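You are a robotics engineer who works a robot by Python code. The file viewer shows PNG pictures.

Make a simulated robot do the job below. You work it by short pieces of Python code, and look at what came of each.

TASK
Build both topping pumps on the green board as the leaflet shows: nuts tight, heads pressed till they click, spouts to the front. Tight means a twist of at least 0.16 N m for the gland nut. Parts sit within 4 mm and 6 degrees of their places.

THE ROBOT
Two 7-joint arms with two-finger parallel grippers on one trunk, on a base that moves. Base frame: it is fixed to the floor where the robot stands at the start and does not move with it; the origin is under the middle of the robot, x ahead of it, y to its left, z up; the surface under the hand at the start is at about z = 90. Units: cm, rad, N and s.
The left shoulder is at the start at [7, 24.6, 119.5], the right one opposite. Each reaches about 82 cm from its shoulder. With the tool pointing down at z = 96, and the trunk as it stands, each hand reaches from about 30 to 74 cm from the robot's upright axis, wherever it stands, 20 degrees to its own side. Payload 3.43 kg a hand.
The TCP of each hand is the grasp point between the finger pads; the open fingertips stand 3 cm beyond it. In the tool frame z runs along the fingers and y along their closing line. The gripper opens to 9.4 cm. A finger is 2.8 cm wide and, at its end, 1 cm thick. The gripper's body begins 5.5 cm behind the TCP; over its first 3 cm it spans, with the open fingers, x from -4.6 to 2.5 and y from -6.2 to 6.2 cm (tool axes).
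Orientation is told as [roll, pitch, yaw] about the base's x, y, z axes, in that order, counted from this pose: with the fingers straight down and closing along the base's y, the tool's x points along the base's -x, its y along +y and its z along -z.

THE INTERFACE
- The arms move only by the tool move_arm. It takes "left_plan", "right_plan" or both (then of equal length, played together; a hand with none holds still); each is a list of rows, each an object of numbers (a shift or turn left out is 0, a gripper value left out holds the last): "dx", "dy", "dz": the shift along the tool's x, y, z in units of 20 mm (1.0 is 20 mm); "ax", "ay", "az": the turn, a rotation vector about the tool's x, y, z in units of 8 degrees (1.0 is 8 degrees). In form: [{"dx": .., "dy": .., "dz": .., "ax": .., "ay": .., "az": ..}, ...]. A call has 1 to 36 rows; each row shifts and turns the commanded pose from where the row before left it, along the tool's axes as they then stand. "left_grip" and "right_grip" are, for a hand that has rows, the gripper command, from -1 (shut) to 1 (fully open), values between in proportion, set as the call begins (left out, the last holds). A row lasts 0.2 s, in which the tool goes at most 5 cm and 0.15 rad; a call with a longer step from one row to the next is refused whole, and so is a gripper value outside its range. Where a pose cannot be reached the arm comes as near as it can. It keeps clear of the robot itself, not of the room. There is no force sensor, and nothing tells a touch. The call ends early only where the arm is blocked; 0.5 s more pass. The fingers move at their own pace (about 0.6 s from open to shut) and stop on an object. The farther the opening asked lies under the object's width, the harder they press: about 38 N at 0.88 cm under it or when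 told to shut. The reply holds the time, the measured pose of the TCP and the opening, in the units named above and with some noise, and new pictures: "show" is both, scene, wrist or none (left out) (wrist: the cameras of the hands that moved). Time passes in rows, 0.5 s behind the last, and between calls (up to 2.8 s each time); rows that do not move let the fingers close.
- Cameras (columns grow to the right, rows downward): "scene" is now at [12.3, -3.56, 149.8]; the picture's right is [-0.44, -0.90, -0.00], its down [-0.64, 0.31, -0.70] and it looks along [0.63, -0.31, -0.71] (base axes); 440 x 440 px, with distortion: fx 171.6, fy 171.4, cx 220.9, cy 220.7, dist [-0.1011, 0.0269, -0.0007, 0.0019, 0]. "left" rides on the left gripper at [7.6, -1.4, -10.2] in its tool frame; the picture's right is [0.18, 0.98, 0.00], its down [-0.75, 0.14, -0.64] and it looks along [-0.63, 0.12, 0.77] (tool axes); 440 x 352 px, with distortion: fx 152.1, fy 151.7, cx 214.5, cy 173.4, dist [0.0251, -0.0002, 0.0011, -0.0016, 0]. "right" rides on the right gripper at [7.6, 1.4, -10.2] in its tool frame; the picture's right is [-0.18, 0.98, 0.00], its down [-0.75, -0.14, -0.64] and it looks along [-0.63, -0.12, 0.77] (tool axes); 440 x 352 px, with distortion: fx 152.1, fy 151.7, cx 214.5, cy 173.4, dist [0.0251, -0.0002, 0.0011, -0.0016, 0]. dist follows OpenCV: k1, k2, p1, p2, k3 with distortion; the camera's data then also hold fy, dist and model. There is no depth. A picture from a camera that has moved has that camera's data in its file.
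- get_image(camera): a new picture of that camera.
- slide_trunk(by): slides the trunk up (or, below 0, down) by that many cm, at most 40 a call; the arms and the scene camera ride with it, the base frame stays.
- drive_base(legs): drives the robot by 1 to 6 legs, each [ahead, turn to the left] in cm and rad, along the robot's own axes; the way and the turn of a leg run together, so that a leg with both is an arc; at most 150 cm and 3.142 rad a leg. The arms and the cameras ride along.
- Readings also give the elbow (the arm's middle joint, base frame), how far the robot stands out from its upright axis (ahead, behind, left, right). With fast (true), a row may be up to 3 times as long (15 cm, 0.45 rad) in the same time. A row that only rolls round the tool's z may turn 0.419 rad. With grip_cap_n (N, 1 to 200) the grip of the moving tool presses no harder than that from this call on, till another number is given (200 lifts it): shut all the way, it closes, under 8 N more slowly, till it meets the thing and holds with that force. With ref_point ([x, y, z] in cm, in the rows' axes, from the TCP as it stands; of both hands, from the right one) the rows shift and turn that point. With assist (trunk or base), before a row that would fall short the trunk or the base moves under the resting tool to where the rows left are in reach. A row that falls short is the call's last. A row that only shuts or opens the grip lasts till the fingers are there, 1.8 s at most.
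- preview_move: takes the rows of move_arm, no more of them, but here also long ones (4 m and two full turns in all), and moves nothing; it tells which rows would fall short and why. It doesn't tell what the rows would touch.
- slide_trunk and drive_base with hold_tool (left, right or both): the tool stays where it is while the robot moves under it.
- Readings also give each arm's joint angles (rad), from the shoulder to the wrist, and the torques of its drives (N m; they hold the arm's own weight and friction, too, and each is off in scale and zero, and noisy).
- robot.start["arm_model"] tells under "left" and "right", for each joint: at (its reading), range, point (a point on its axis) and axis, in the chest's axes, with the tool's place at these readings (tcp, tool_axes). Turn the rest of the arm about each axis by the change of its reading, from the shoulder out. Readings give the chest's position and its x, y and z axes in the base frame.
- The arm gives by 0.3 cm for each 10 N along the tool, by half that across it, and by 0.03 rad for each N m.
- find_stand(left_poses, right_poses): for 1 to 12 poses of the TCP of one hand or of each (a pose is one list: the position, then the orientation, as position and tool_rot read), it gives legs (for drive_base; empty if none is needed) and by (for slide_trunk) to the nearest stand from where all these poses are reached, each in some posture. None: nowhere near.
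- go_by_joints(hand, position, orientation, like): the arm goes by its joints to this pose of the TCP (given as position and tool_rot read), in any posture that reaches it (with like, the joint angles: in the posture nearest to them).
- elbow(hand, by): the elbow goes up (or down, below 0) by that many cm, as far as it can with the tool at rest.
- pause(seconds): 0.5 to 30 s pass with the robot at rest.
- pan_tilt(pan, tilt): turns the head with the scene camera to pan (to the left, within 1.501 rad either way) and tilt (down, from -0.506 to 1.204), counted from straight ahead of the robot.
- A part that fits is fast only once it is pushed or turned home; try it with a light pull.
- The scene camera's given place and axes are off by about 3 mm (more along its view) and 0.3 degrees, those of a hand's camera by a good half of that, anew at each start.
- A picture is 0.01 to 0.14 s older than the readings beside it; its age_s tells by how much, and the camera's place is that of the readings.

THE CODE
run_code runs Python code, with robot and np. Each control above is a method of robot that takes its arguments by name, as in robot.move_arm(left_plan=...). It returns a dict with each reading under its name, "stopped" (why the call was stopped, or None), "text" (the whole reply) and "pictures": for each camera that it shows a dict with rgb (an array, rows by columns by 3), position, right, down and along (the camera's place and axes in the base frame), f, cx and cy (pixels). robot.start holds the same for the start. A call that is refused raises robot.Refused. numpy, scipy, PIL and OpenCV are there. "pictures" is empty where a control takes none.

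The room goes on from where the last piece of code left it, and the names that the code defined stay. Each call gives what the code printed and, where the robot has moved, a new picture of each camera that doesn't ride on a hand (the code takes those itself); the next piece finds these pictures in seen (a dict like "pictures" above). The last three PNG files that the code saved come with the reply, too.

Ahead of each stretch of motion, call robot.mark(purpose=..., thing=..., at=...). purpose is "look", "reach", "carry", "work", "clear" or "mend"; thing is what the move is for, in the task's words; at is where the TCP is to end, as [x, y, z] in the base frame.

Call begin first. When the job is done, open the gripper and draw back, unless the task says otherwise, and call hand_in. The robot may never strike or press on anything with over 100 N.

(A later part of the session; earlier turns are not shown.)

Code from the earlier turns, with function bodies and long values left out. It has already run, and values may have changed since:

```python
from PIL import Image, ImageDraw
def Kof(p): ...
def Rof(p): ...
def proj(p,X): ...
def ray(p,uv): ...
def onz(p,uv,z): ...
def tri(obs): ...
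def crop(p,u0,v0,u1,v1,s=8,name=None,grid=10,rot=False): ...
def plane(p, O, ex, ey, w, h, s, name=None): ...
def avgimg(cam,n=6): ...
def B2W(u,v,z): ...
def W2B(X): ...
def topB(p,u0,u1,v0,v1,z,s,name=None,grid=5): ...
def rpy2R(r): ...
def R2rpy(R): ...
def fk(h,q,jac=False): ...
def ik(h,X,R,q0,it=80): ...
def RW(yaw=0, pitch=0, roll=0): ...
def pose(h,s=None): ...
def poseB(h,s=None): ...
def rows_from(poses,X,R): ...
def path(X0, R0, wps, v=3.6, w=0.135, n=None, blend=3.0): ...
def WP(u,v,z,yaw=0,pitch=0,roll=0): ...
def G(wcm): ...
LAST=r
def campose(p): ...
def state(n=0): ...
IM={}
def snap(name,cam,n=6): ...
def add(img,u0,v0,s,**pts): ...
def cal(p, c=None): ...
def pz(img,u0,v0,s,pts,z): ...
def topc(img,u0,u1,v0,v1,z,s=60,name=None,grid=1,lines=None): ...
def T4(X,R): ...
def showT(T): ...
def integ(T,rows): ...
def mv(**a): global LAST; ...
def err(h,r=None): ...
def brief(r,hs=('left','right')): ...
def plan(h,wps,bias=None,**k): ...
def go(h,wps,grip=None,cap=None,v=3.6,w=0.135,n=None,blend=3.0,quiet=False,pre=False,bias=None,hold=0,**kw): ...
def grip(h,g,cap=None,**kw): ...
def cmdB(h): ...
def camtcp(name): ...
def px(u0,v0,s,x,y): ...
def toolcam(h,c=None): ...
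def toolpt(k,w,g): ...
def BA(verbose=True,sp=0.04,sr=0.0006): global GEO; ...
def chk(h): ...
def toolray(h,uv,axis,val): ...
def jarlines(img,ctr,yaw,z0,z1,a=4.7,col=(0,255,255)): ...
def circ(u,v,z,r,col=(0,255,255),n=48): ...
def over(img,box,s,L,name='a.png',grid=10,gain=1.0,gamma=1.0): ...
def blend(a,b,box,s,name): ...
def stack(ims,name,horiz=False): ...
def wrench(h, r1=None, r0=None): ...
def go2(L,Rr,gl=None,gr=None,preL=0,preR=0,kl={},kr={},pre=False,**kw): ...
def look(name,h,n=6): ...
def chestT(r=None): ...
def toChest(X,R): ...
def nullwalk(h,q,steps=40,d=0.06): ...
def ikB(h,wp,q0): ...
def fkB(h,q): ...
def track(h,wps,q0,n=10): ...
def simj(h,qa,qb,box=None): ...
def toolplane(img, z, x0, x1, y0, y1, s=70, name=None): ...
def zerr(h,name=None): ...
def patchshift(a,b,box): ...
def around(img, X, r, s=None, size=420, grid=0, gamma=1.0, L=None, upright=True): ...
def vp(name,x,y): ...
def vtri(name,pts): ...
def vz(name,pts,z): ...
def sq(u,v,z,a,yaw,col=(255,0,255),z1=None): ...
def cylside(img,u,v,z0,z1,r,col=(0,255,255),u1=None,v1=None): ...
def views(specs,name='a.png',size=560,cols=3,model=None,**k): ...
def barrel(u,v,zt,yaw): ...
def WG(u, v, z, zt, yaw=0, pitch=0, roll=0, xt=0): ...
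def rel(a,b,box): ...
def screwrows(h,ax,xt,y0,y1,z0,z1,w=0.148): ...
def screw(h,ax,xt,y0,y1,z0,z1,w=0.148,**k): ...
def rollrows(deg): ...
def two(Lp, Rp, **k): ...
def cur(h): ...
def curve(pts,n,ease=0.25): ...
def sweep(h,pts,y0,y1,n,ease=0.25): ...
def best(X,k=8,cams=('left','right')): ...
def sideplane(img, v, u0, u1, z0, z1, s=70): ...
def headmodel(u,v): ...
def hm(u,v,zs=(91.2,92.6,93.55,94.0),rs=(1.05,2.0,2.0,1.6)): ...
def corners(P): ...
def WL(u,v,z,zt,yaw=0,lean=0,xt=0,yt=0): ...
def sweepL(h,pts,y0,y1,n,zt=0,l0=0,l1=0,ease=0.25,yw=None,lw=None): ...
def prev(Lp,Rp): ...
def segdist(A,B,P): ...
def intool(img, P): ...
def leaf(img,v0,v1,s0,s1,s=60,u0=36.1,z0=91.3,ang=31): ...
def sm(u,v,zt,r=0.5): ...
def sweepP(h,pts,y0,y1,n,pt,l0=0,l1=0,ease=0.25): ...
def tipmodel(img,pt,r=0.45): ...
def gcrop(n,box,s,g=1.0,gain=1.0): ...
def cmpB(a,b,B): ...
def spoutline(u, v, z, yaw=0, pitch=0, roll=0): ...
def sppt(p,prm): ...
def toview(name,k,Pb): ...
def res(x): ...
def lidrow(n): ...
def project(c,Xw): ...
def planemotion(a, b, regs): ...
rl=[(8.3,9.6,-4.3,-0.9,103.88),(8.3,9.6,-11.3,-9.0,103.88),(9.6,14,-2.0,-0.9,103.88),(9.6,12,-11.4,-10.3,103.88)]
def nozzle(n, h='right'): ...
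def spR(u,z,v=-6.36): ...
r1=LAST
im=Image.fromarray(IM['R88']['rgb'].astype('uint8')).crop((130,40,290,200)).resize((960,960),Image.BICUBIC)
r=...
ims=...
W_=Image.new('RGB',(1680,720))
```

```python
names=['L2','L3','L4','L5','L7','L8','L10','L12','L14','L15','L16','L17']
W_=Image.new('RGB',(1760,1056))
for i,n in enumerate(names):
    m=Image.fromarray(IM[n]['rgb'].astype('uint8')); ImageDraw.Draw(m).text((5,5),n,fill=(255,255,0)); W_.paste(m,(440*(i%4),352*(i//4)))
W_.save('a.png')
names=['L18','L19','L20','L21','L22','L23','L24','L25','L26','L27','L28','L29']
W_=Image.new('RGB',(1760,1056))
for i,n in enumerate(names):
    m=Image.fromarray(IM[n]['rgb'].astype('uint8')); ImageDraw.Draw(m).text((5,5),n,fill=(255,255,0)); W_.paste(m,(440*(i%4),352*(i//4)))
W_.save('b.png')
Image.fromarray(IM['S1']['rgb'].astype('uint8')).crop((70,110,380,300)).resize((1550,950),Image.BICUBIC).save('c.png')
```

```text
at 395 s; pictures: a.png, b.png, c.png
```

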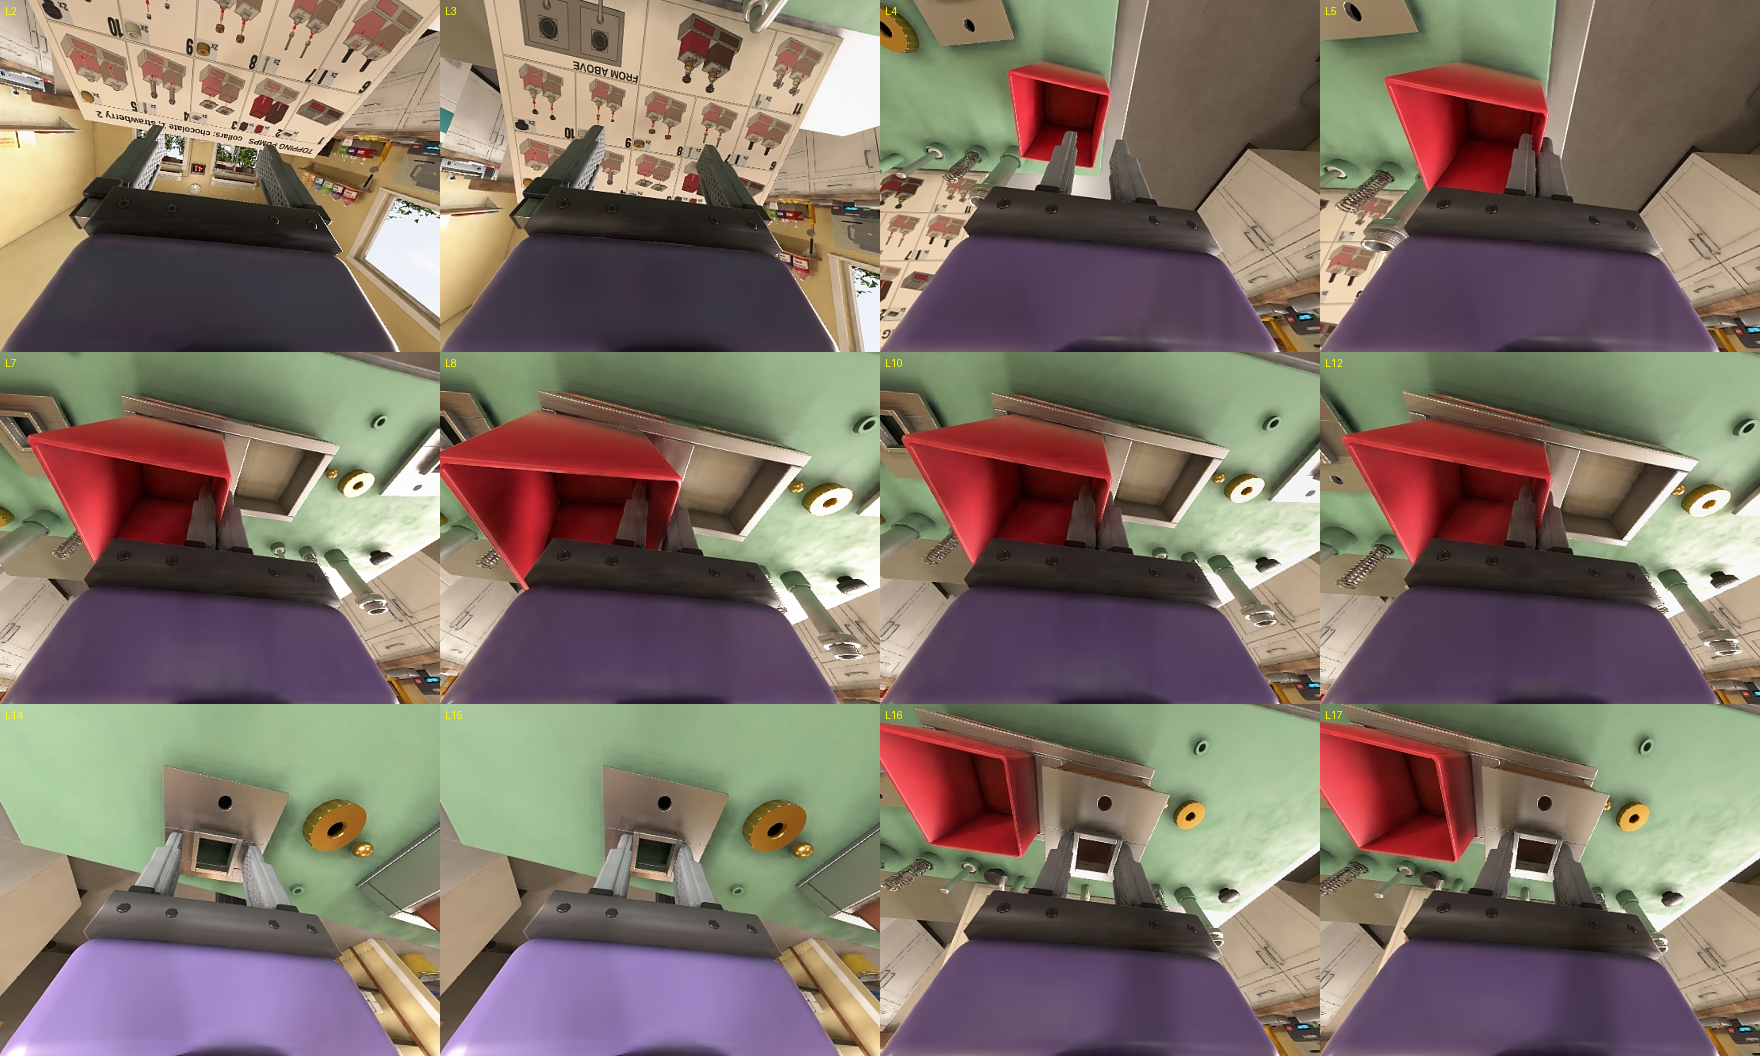

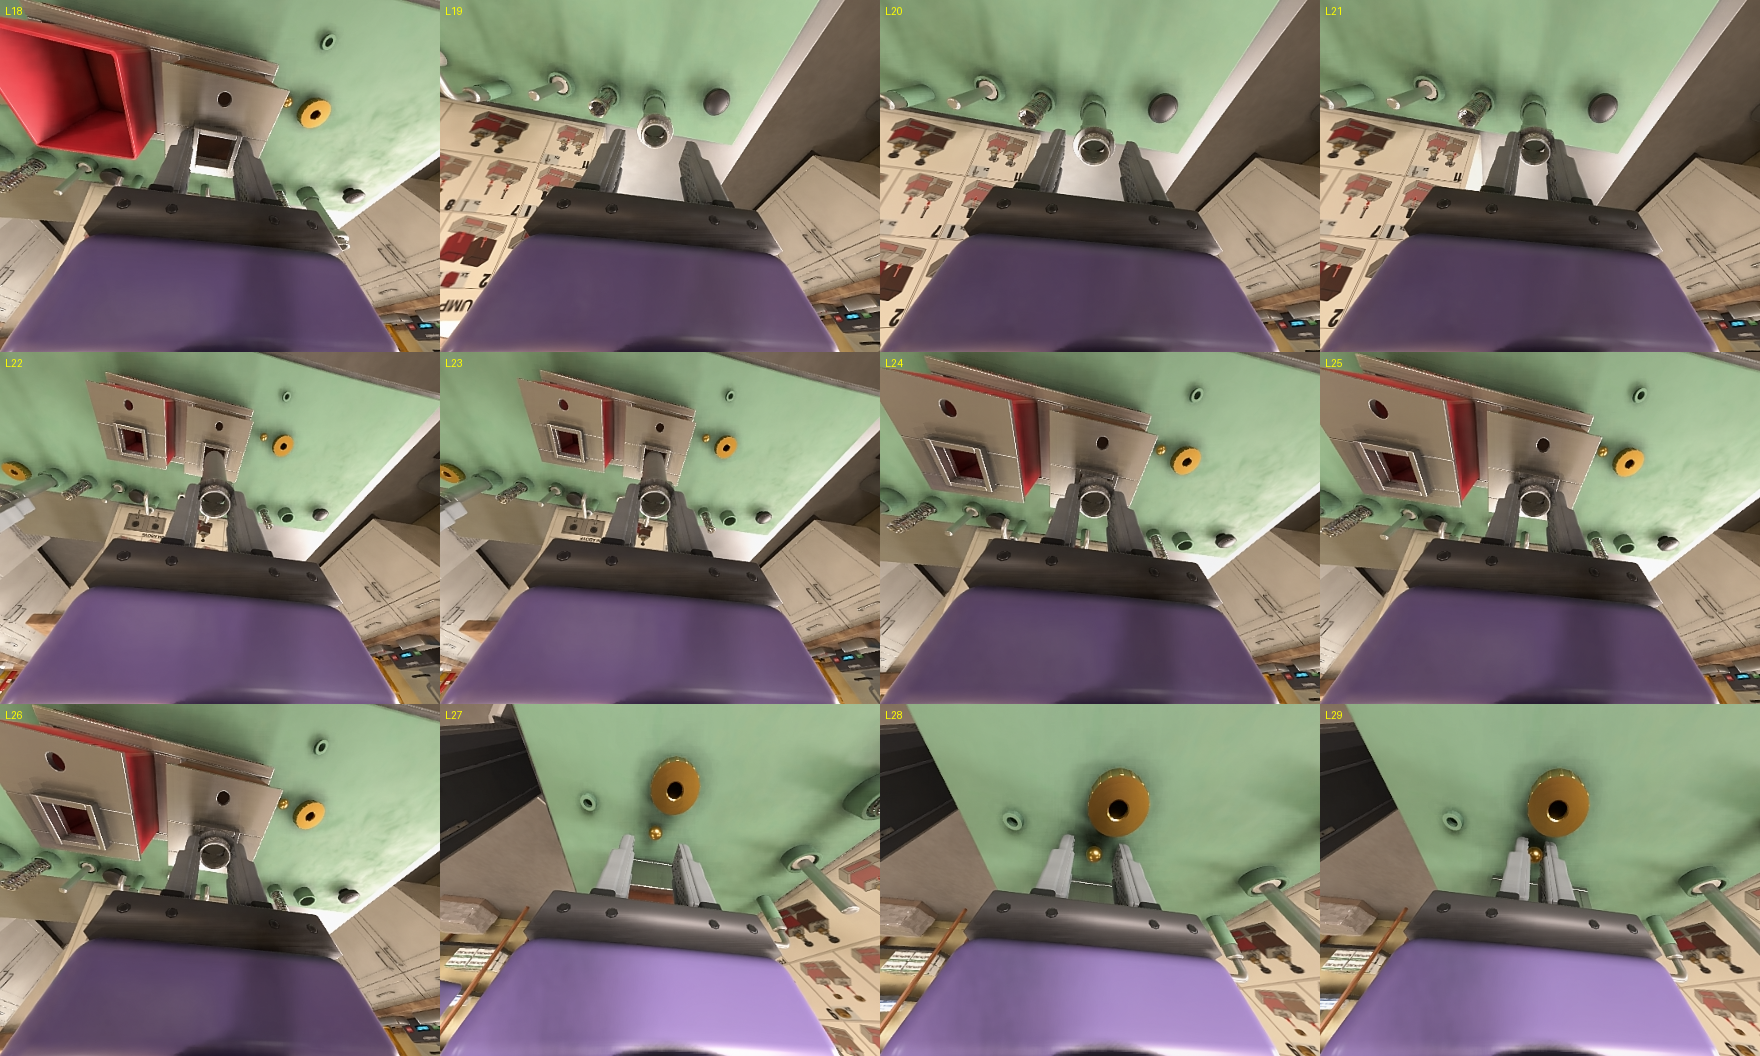

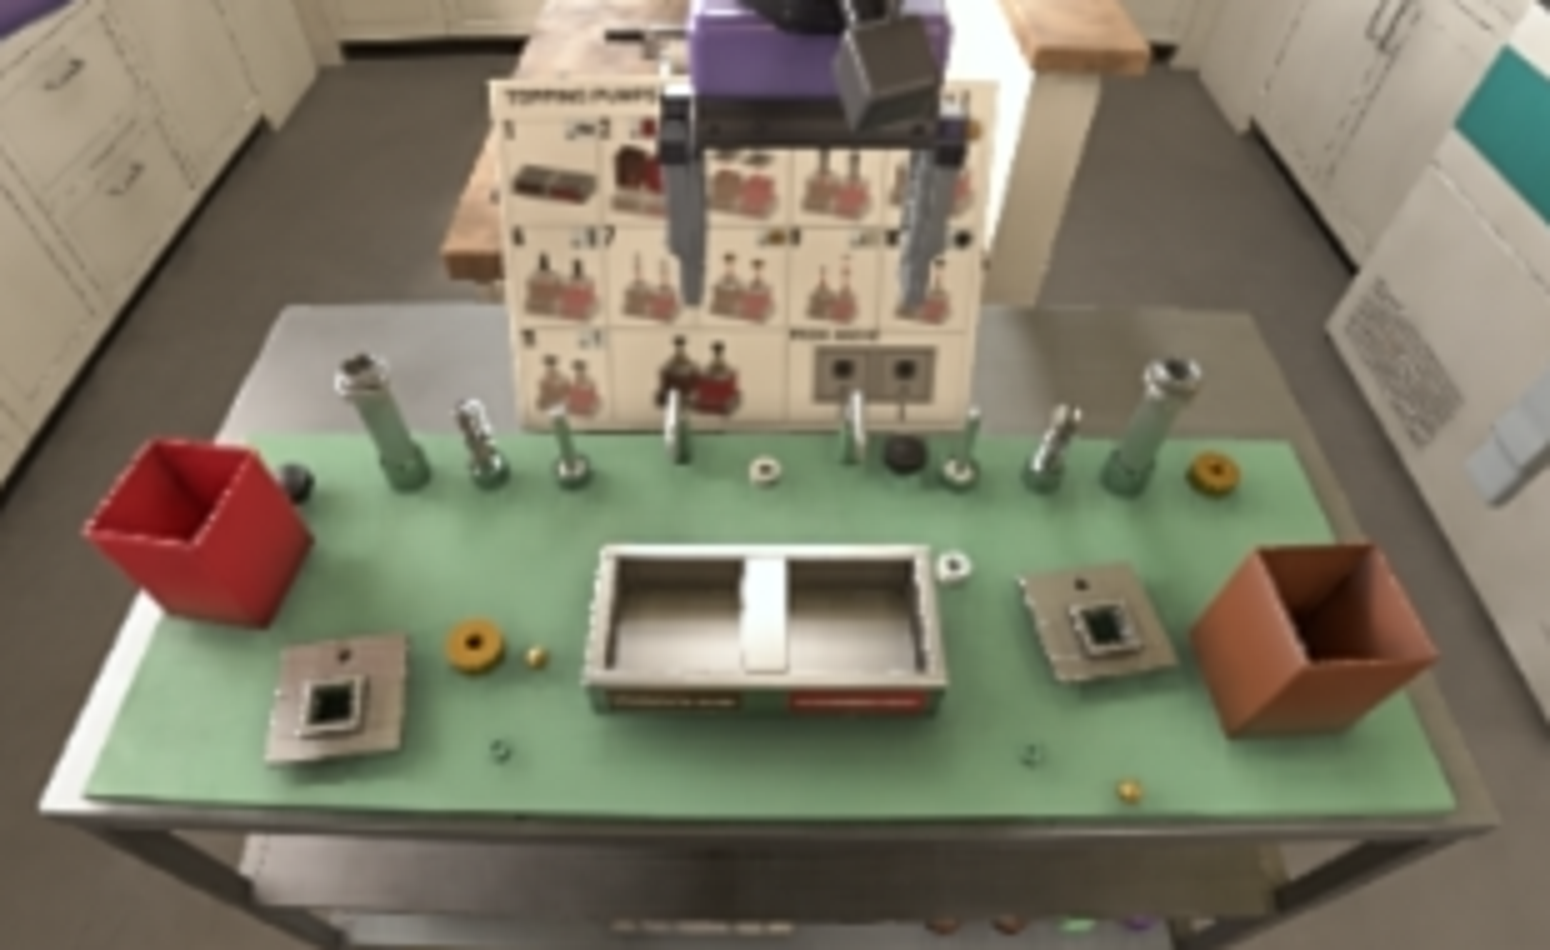

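```python
robot.mark(purpose='work',thing='right spout',at=list(map(float,spR(10.78,103.9)[0])))
r2=LAST
r=two(None,[spR(10.84,104.0),spR(10.8,103.75),spR(10.78,103.68)])
look('R92','right',3); print(nozzle('R92'), planemotion('R88','R92',rl), wrench('right',LAST,r2))
r=two(None,[spR(10.78,103.68)],right_grip=-1,grip_cap_n=30)
brief(r,('right',))
look('R93','right',3); print(nozzle('R93'), planemotion('R88','R93',rl), wrench('right',LAST,r2))
```

```text
R92 cam-tcp [ 10.43  -6.23 108.69] [-1.1   0.15  0.  ] cam-cmd [0.05 0.12 0.29] [0.1  0.15 0.  ]
(np.float64(198.69), np.float64(62.56)) [-0.056 -0.018 -0.095  1.024] (array([5.3, 1.3, 8. ]), array([-0.31,  0.83,  0.02]))
right [ 10.47  -6.25 108.66] [-1.07 -0.06  0.  ] w 0.81 | meas-cmd [0.09 0.1  0.26] [0.   0.06 0.13] | q [ 2.65  0.22  0.69  1.95 -0.24 -1.17  1.25]
R93 cam-tcp [ 10.42  -6.18 108.7 ] [-1.   -0.04 -0.03] cam-cmd [0.04 0.17 0.3 ] [ 0.2  -0.04 -0.03]
(np.float64(197.0), np.float64(65.31)) [-0.086 -0.017 -0.087  0.997] (array([ 1.2, -2.4,  8.4]), array([ 0.28, -0.16, -0.03]))
at 397 s; pictures: scene
```

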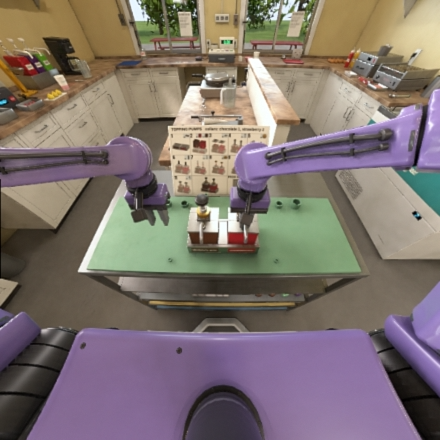

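```python
r=two(None,[spR(10.78,103.7),spR(10.9,103.68),spR(11.0,103.64),spR(11.05,103.6)],right_grip=-1,grip_cap_n=3)
brief(r,('right',))
look('R94','right',3); print(nozzle('R94'), planemotion('R88','R94',rl), wrench('right',LAST,r2))
ims=[Image.fromarray(IM[n]['rgb'].astype('uint8')).crop((170,50,240,170)).resize((420,720),Image.BICUBIC) for n in ('R87','R92','R93','R94')]
W_=Image.new('RGB',(1680,720)); [W_.paste(m,(420*i,0)) for i,m in enumerate(ims)]; W_.save('a.png')
```

```text
right [ 10.47  -6.18 108.71] [-1.01 -0.23 -0.05] w 0.81 | meas-cmd [-0.18  0.17  0.39] [-0.05  0.23  0.19] | q [ 2.65  0.22  0.69  1.94 -0.24 -1.18  1.25]
R94 cam-tcp [ 10.44  -6.27 108.68] [-1.02 -0.36 -0.  ] cam-cmd [-0.21  0.08  0.36] [ 0.18 -0.36 -0.  ]
(np.float64(197.06), np.float64(65.31)) [-0.095 -0.025 -0.074  0.988] (array([-2.1, -2.3, 11.1]), array([ 0.12,  0.14, -0.02]))
at 398 s; pictures: scene, a.png
```

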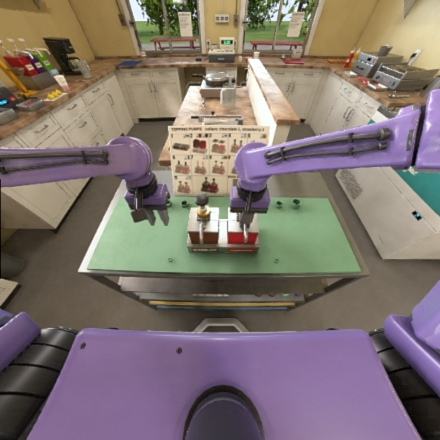

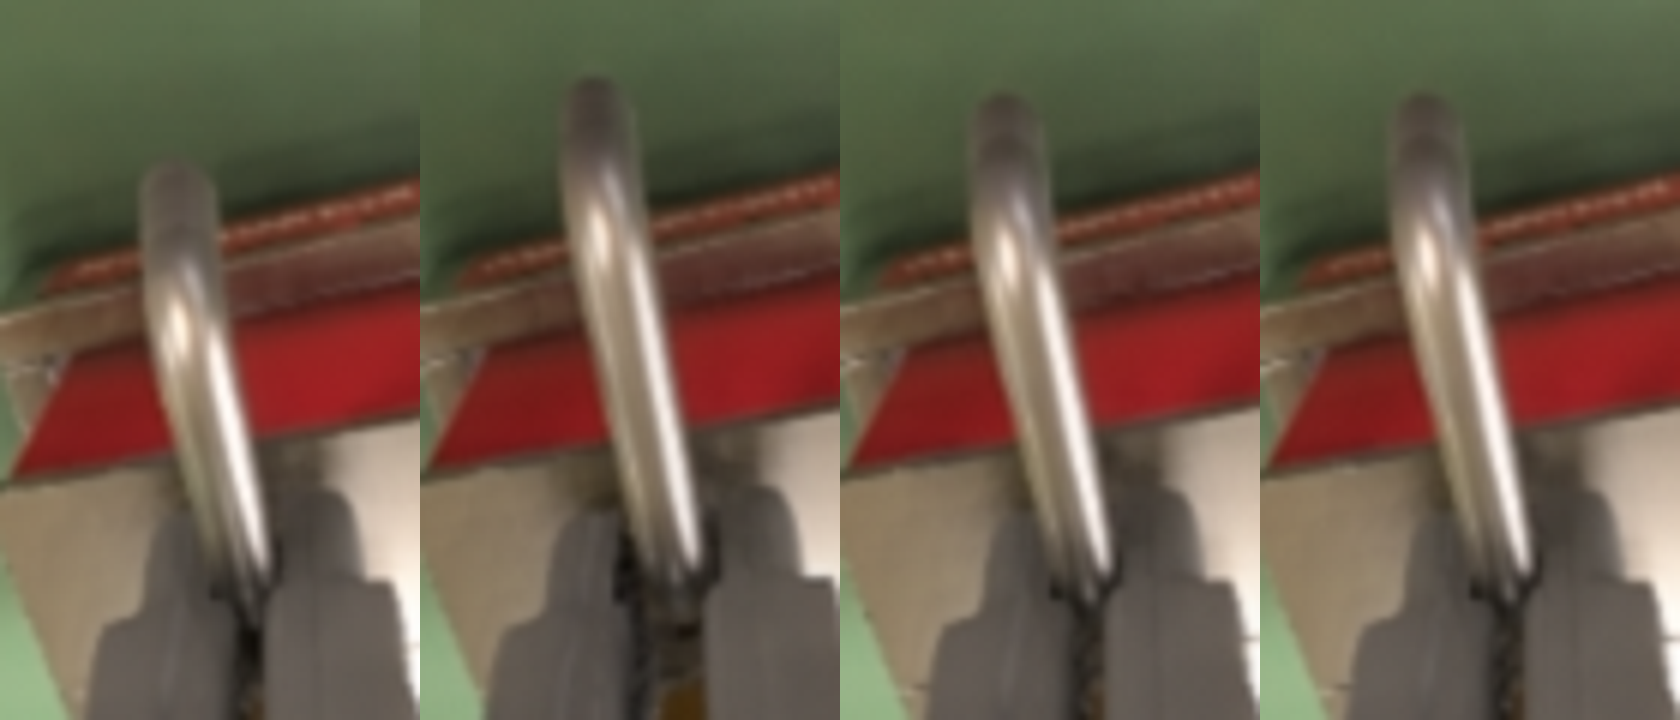

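```python
def spE(z,lean,u=9.74,v=-6.34): return WL(u,v,z,4.74,-1.2,lean,xt=0.78)
print(W2B(spE(103.75,0)[0]),W2B(spE(103.75,-6)[0]),cmdB('right'))
r=two(None,[spE(103.7,-1.5),spE(103.75,-4),spE(103.75,-6)],right_grip=-1,grip_cap_n=30)
brief(r,('right',))
look('R95','right',3); print(nozzle('R95'), wrench('right',LAST,r2))
sideplane('R95',-6.3,3,14,101,111,60).save('b.png')
```

```text
[ 10.51982893  -6.35633509 108.49      ] [ 11.0109132   -6.36662184 108.38250158] (array([ 10.65,  -6.35, 108.32]), array([-1.2, -0. ,  0. ]))
right [ 11.14  -6.2  108.47] [-0.89 -5.78  0.38] w 0.8 | meas-cmd [0.13 0.17 0.09] [ 0.28 -0.22  0.27] | q [ 2.57  0.23  0.71  1.87 -0.16 -1.29  1.24]
R95 cam-tcp [ 10.94  -6.33 108.57] [-0.97 -5.92  0.39] cam-cmd [-0.07  0.04  0.19] [0.22 0.08 0.26]
(np.float64(197.06), np.float64(65.56)) (array([ 1.8, -1. ,  5. ]), array([ 0.07,  0.22, -0.04]))
at 399 s; pictures: scene, b.png
```

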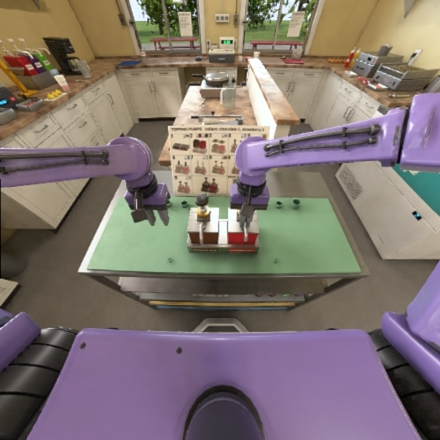

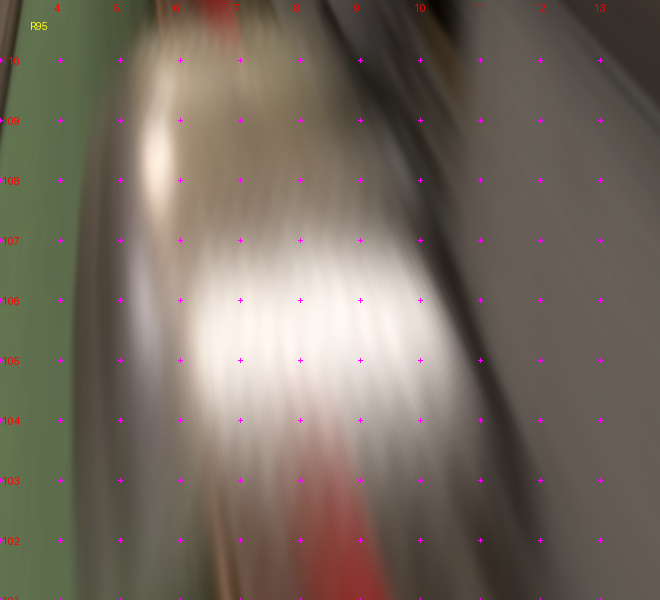

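```python
r3=LAST
r=two(None,[spE(z,-6) for z in (103.4,103.05,102.75,102.5,102.35)])
brief(r,('right',)); print(r['stopped'])
look('R96','right',3); print(nozzle('R96'), planemotion('R95','R96',rl), wrench('right',LAST,r2))
ims=[Image.fromarray(IM[n]['rgb'].astype('uint8')).crop((150,50,280,190)).resize((780,840),Image.BICUBIC) for n in ('R95','R96')]
W_=Image.new('RGB',(1560,840)); [W_.paste(m,(780*i,0)) for i,m in enumerate(ims)]; W_.save('a.png')
```

```text
right [ 11.08  -6.17 108.57] [-0.9  -5.27  0.43] w 0.8 | meas-cmd [0.07 0.19 1.59] [ 0.33 -0.73  0.27] | q [ 2.57  0.23  0.7   1.86 -0.17 -1.28  1.23]
None
R96 cam-tcp [ 10.79  -6.25 108.67] [-1.05 -5.32  0.46] cam-cmd [-0.22  0.12  1.69] [0.14 0.68 0.33]
(np.float64(197.19), np.float64(65.69)) [ 0.026 -0.014  0.058  1.007] (array([ 7. , -2.9, 37.2]), array([-0.44,  1.74,  0.05]))
at 400 s; pictures: scene, a.png
```

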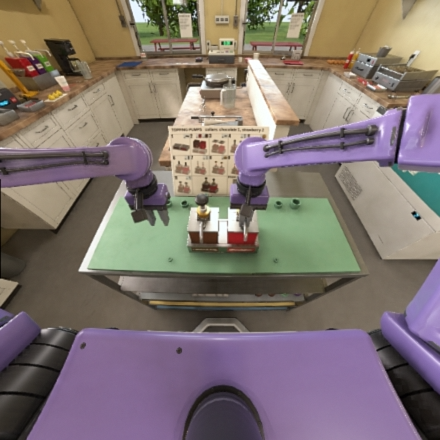

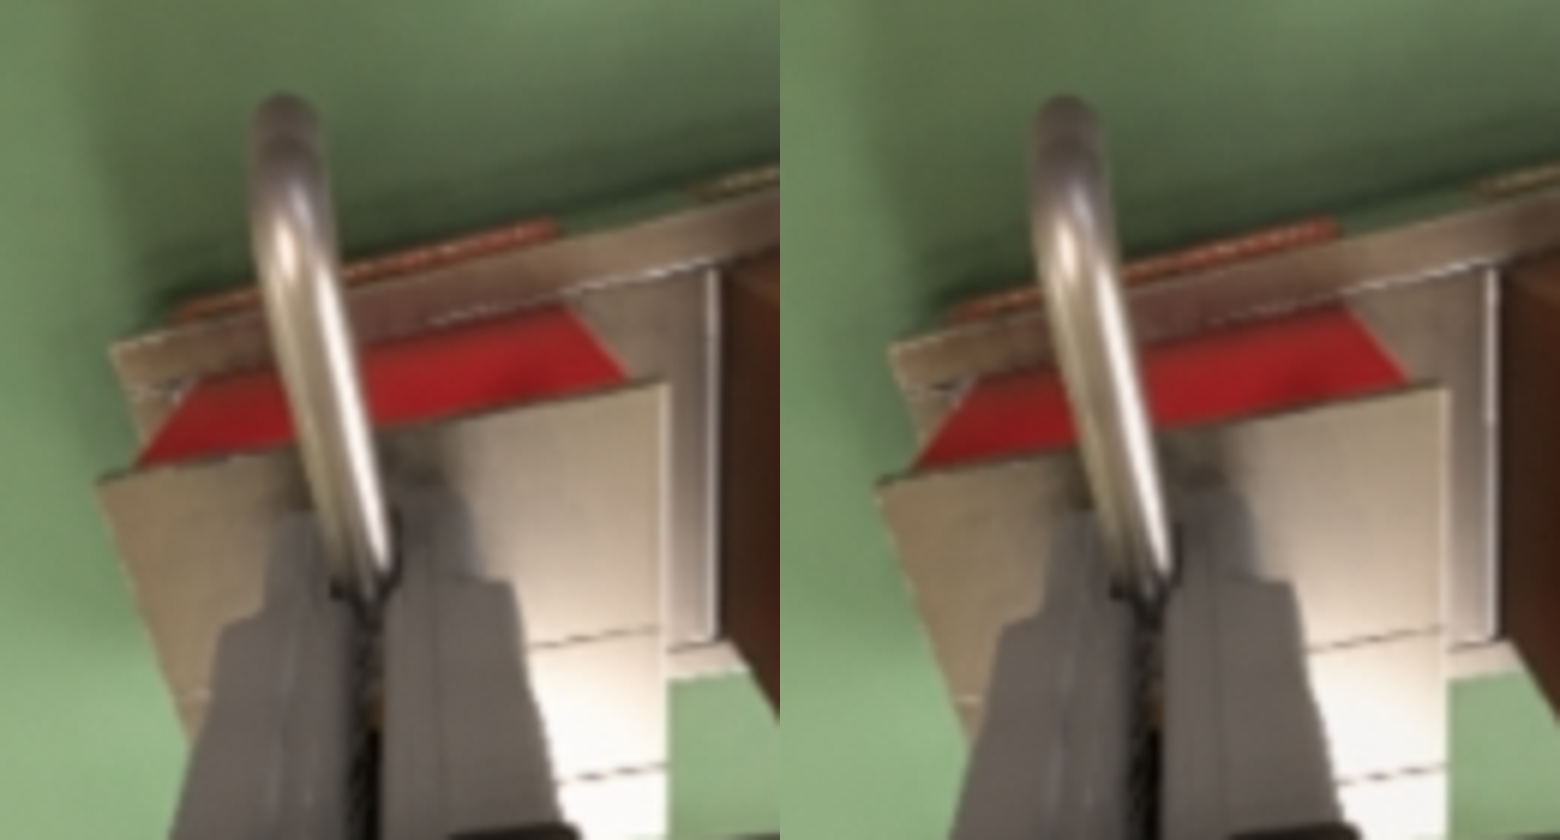

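```python
robot.mark(purpose='clear',thing='right spout',at=list(map(float,spE(104.4,-6)[0])))
r=two(None,[spE(z,-6) for z in (102.8,103.3,103.7,103.8)])
look('R97','right',3); print(nozzle('R97'), planemotion('R95','R97',rl), wrench('right',LAST,r2))
r=two(None,[spE(z,-6) for z in (103.8,103.8,103.85,103.95,104.1,104.25,104.4)],right_grip=G(1.3))
brief(r,('right',))
look('R98','right',3); print(nozzle('R98'), planemotion('R95','R98',rl), wrench('right',LAST,r2))
ims=[Image.fromarray(IM[n]['rgb'].astype('uint8')).crop((150,40,280,180)).resize((780,840),Image.BICUBIC) for n in ('R97','R98')]
W_=Image.new('RGB',(1560,840)); [W_.paste(m,(780*i,0)) for i,m in enumerate(ims)]; W_.save('a.png')
```

```text
R97 cam-tcp [ 10.91  -6.26 108.59] [-0.96 -5.99  0.4 ] cam-cmd [-0.1   0.11  0.16] [0.23 0.01 0.27]
(np.float64(197.25), np.float64(65.69)) [ 0.027 -0.015  0.04   1.013] (array([-1.6, -2.7,  5.4]), array([0.49, 0.13, 0.03]))
right [ 11.07  -6.24 109.1 ] [-1.01 -6.01  0.34] w 1.28 | meas-cmd [0.06 0.13 0.07] [0.23 0.01 0.16] | q [ 2.58  0.23  0.7   1.86 -0.14 -1.3   1.23]
R98 cam-tcp [ 10.97  -6.26 108.89] [-0.9  -5.94  0.41] cam-cmd [-0.04  0.11 -0.14] [0.29 0.06 0.28]
(np.float64(199.0), np.float64(58.31)) [-0.038  0.021 -0.305  0.999] (array([ 1.6, -0.4, -1.2]), array([0.07, 0.22, 0.02]))
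at 403 s; pictures: scene, a.png
```

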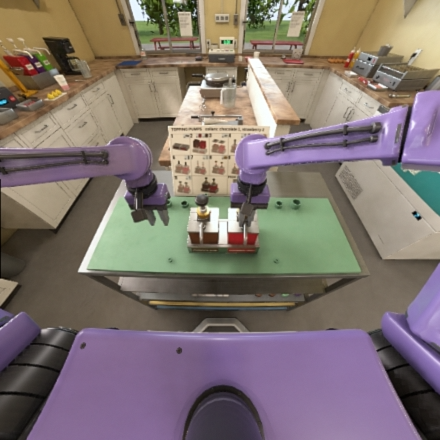

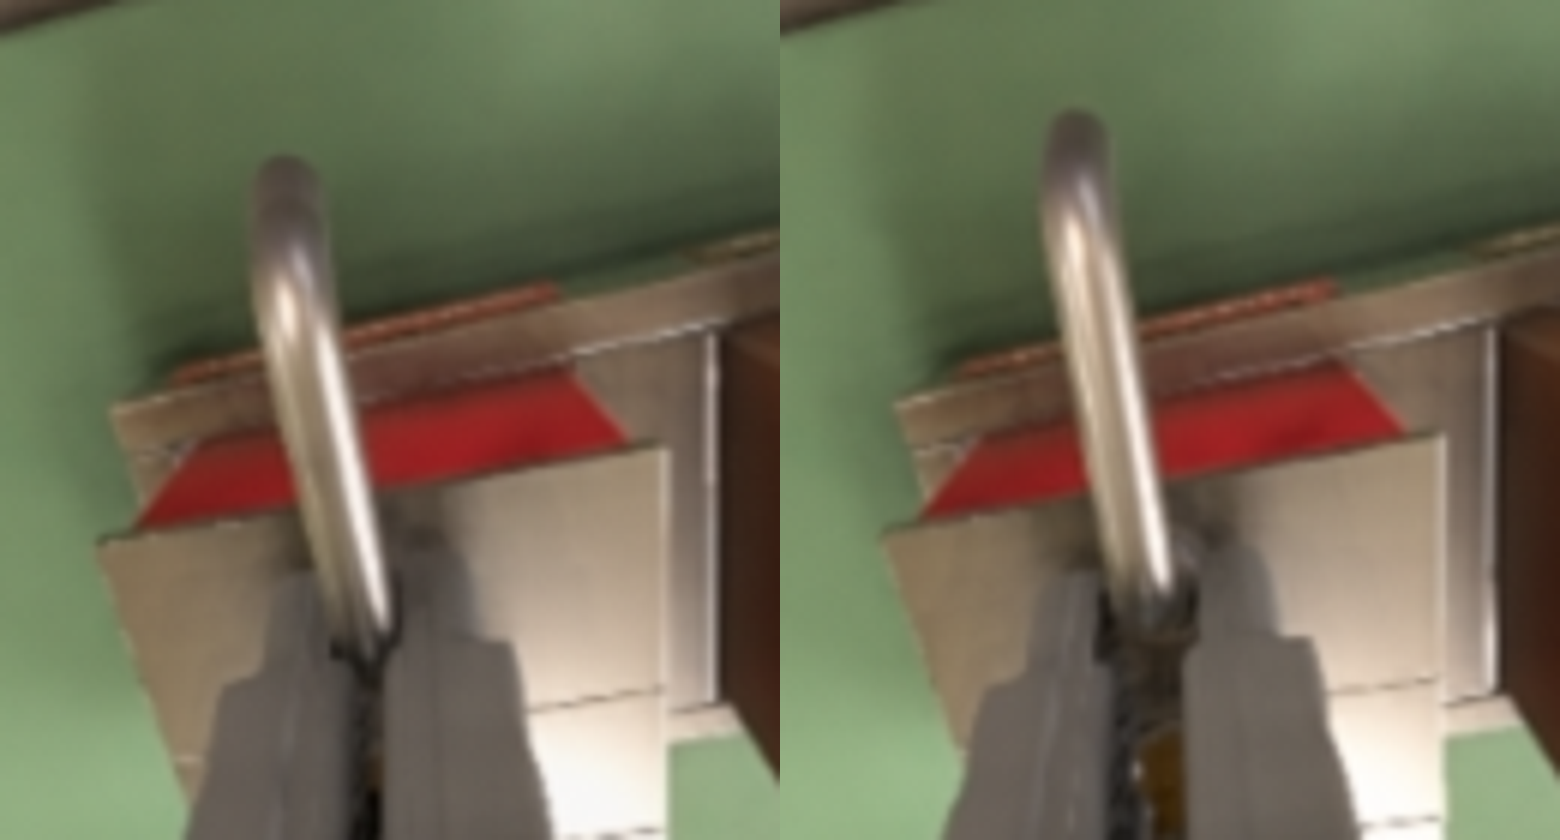

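```python
look('R99','right',10)
a=topc('R99',3,13,-12.5,-0.5,103.88,70); b=topc('R99',3,13,-12.5,-0.5,107.6,70)
W_=Image.new('RGB',(a.width+b.width,a.height)); W_.paste(a,(0,0)); W_.paste(b,(a.width,0)); W_.save('a.png')
c=cal('R99'); print(W2B(c['position']))
```

```text
R99 cam-tcp [ 10.97  -6.26 108.89] [-0.9  -5.94  0.41] cam-cmd [-0.04  0.11 -0.14] [0.29 0.06 0.28]
[  4.75311762  -4.79386858 119.63029198]
at 403 s; pictures: a.png
```

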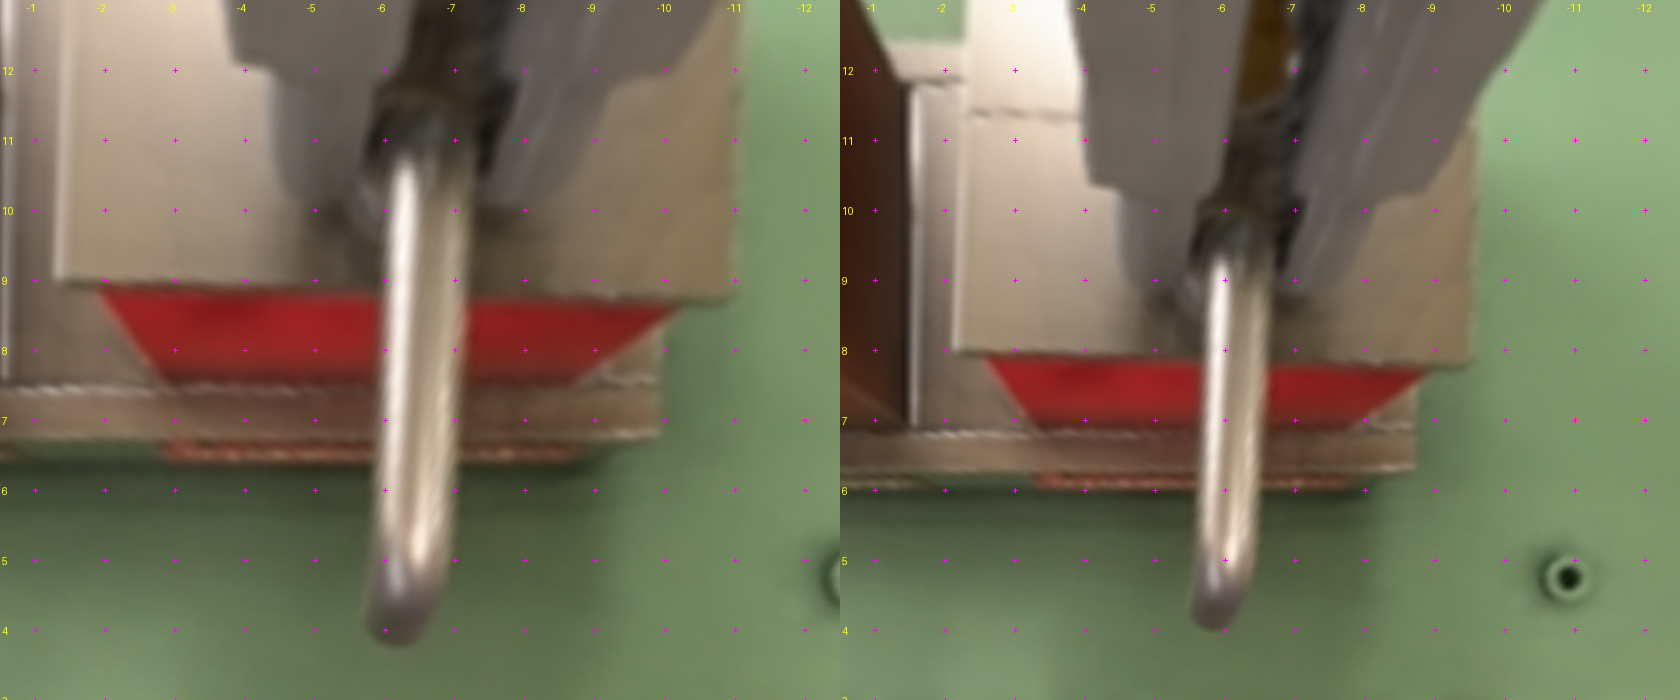

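```python
a=sideplane('L106',6.55,3,13,102,110,80); b=sideplane('R99',6.55,3,13,102,110,80)
W_=Image.new('RGB',(a.width+b.width,a.height)); W_.paste(a,(0,0)); W_.paste(b,(a.width,0)); W_.save('a.png')
Image.fromarray(IM['R99']['rgb'].astype('uint8')).resize((1320,1056),Image.BICUBIC).save('b.png')
print(W2B(cal('L106')['position']))
```

```text
[  2.25078222  17.58295819 120.72271887]
at 403 s; pictures: a.png, b.png
```

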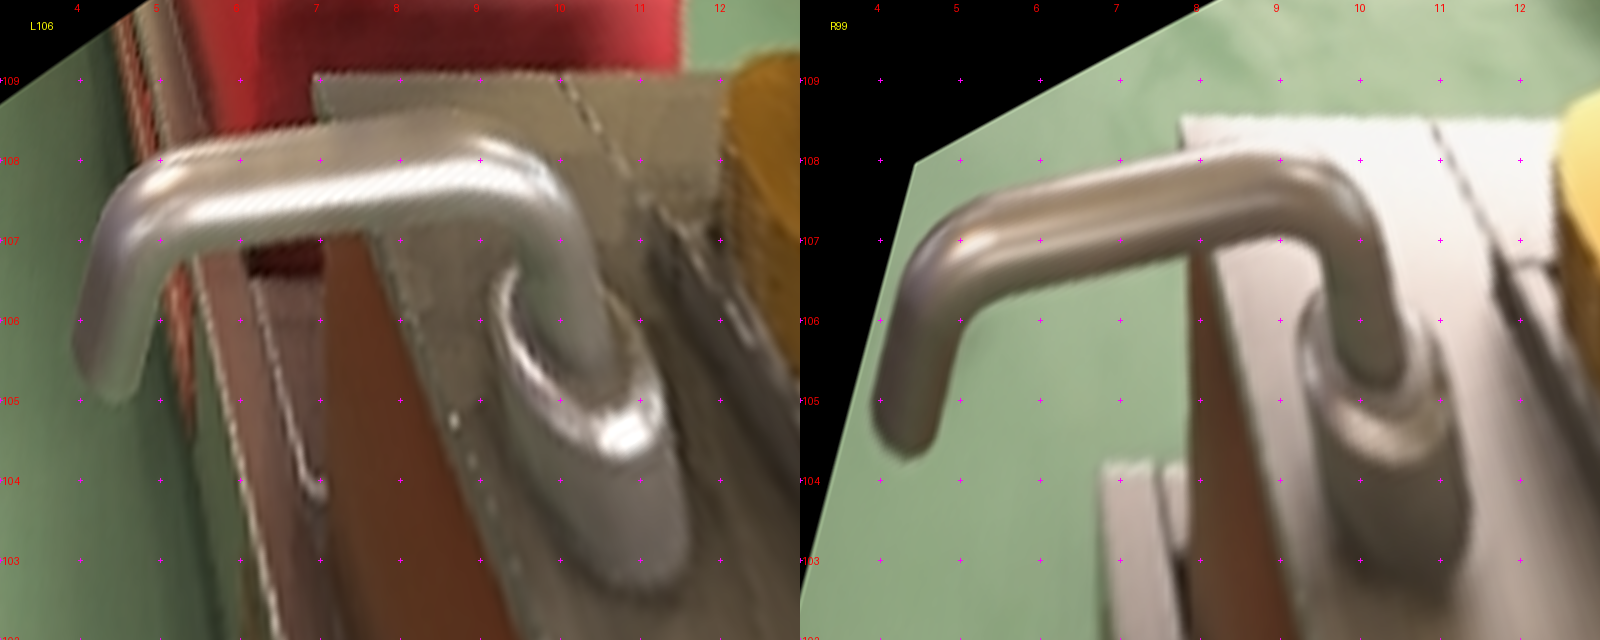

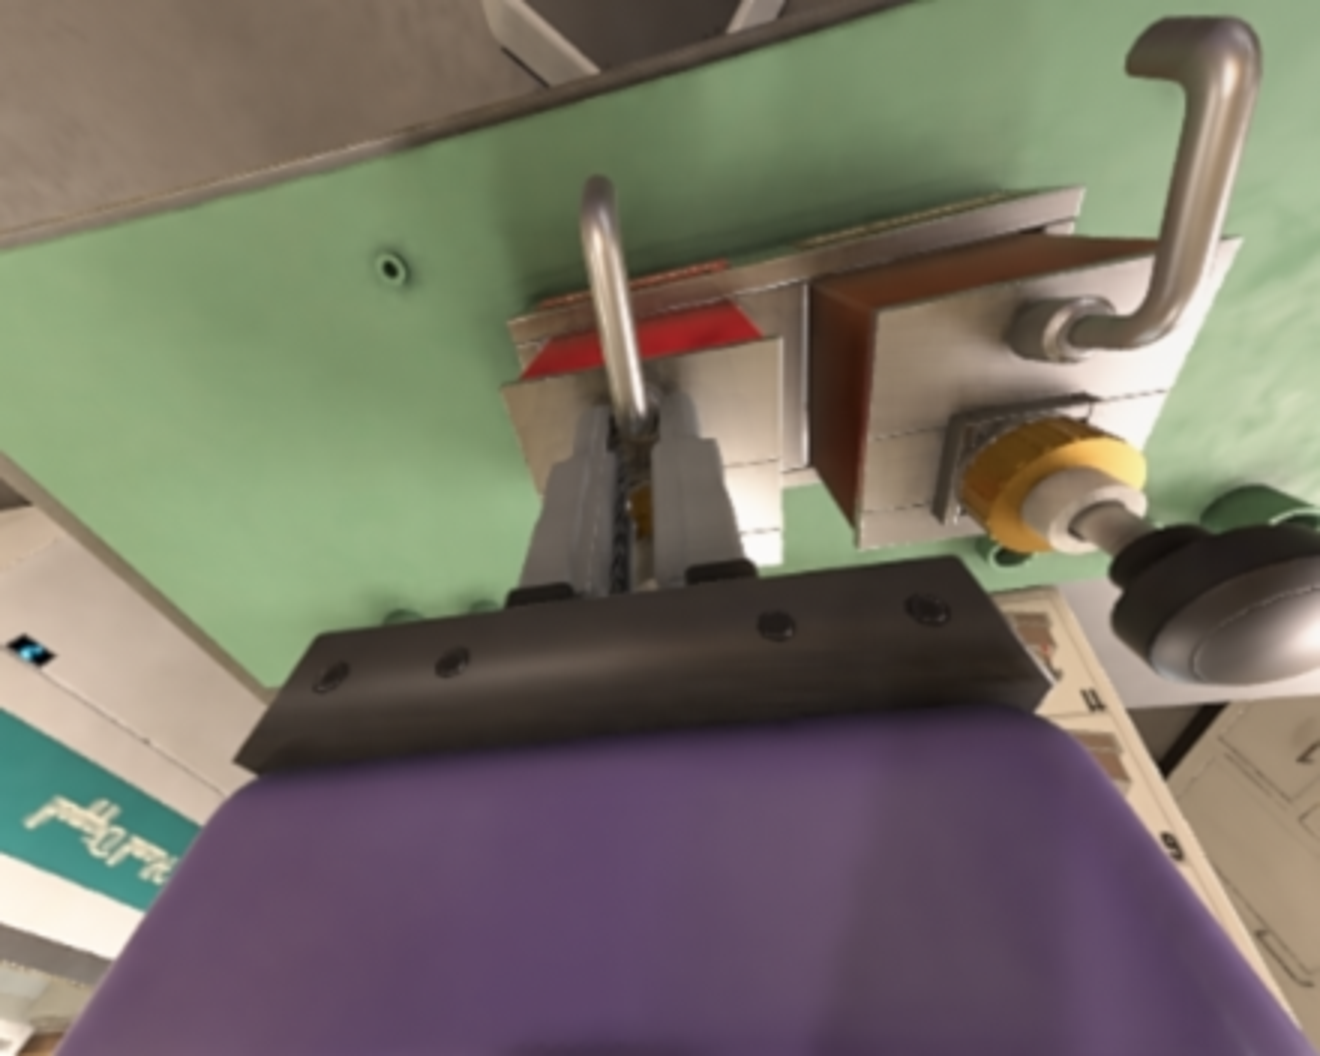

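```python
a=topc('L106',7,21,0,13,103.83,60); b=topc('R99',7,21,0,13,103.83,60)
W_=Image.new('RGB',(a.width+b.width,a.height)); W_.paste(a,(0,0)); W_.paste(b,(a.width,0)); W_.save('a.png')
ims=[]
for n in ('L106','R99'):
    ims.append(around(n,B2W(7.8,6.5,106),4.5,size=800,L=spoutline(10.58,6.57,103.95,2.6,9.4)))
W_=Image.new('RGB',(1600,800)); [W_.paste(m,(800*i,0)) for i,m in enumerate(ims)]; W_.save('b.png')
```

```text
at 403 s; pictures: a.png, b.png
```

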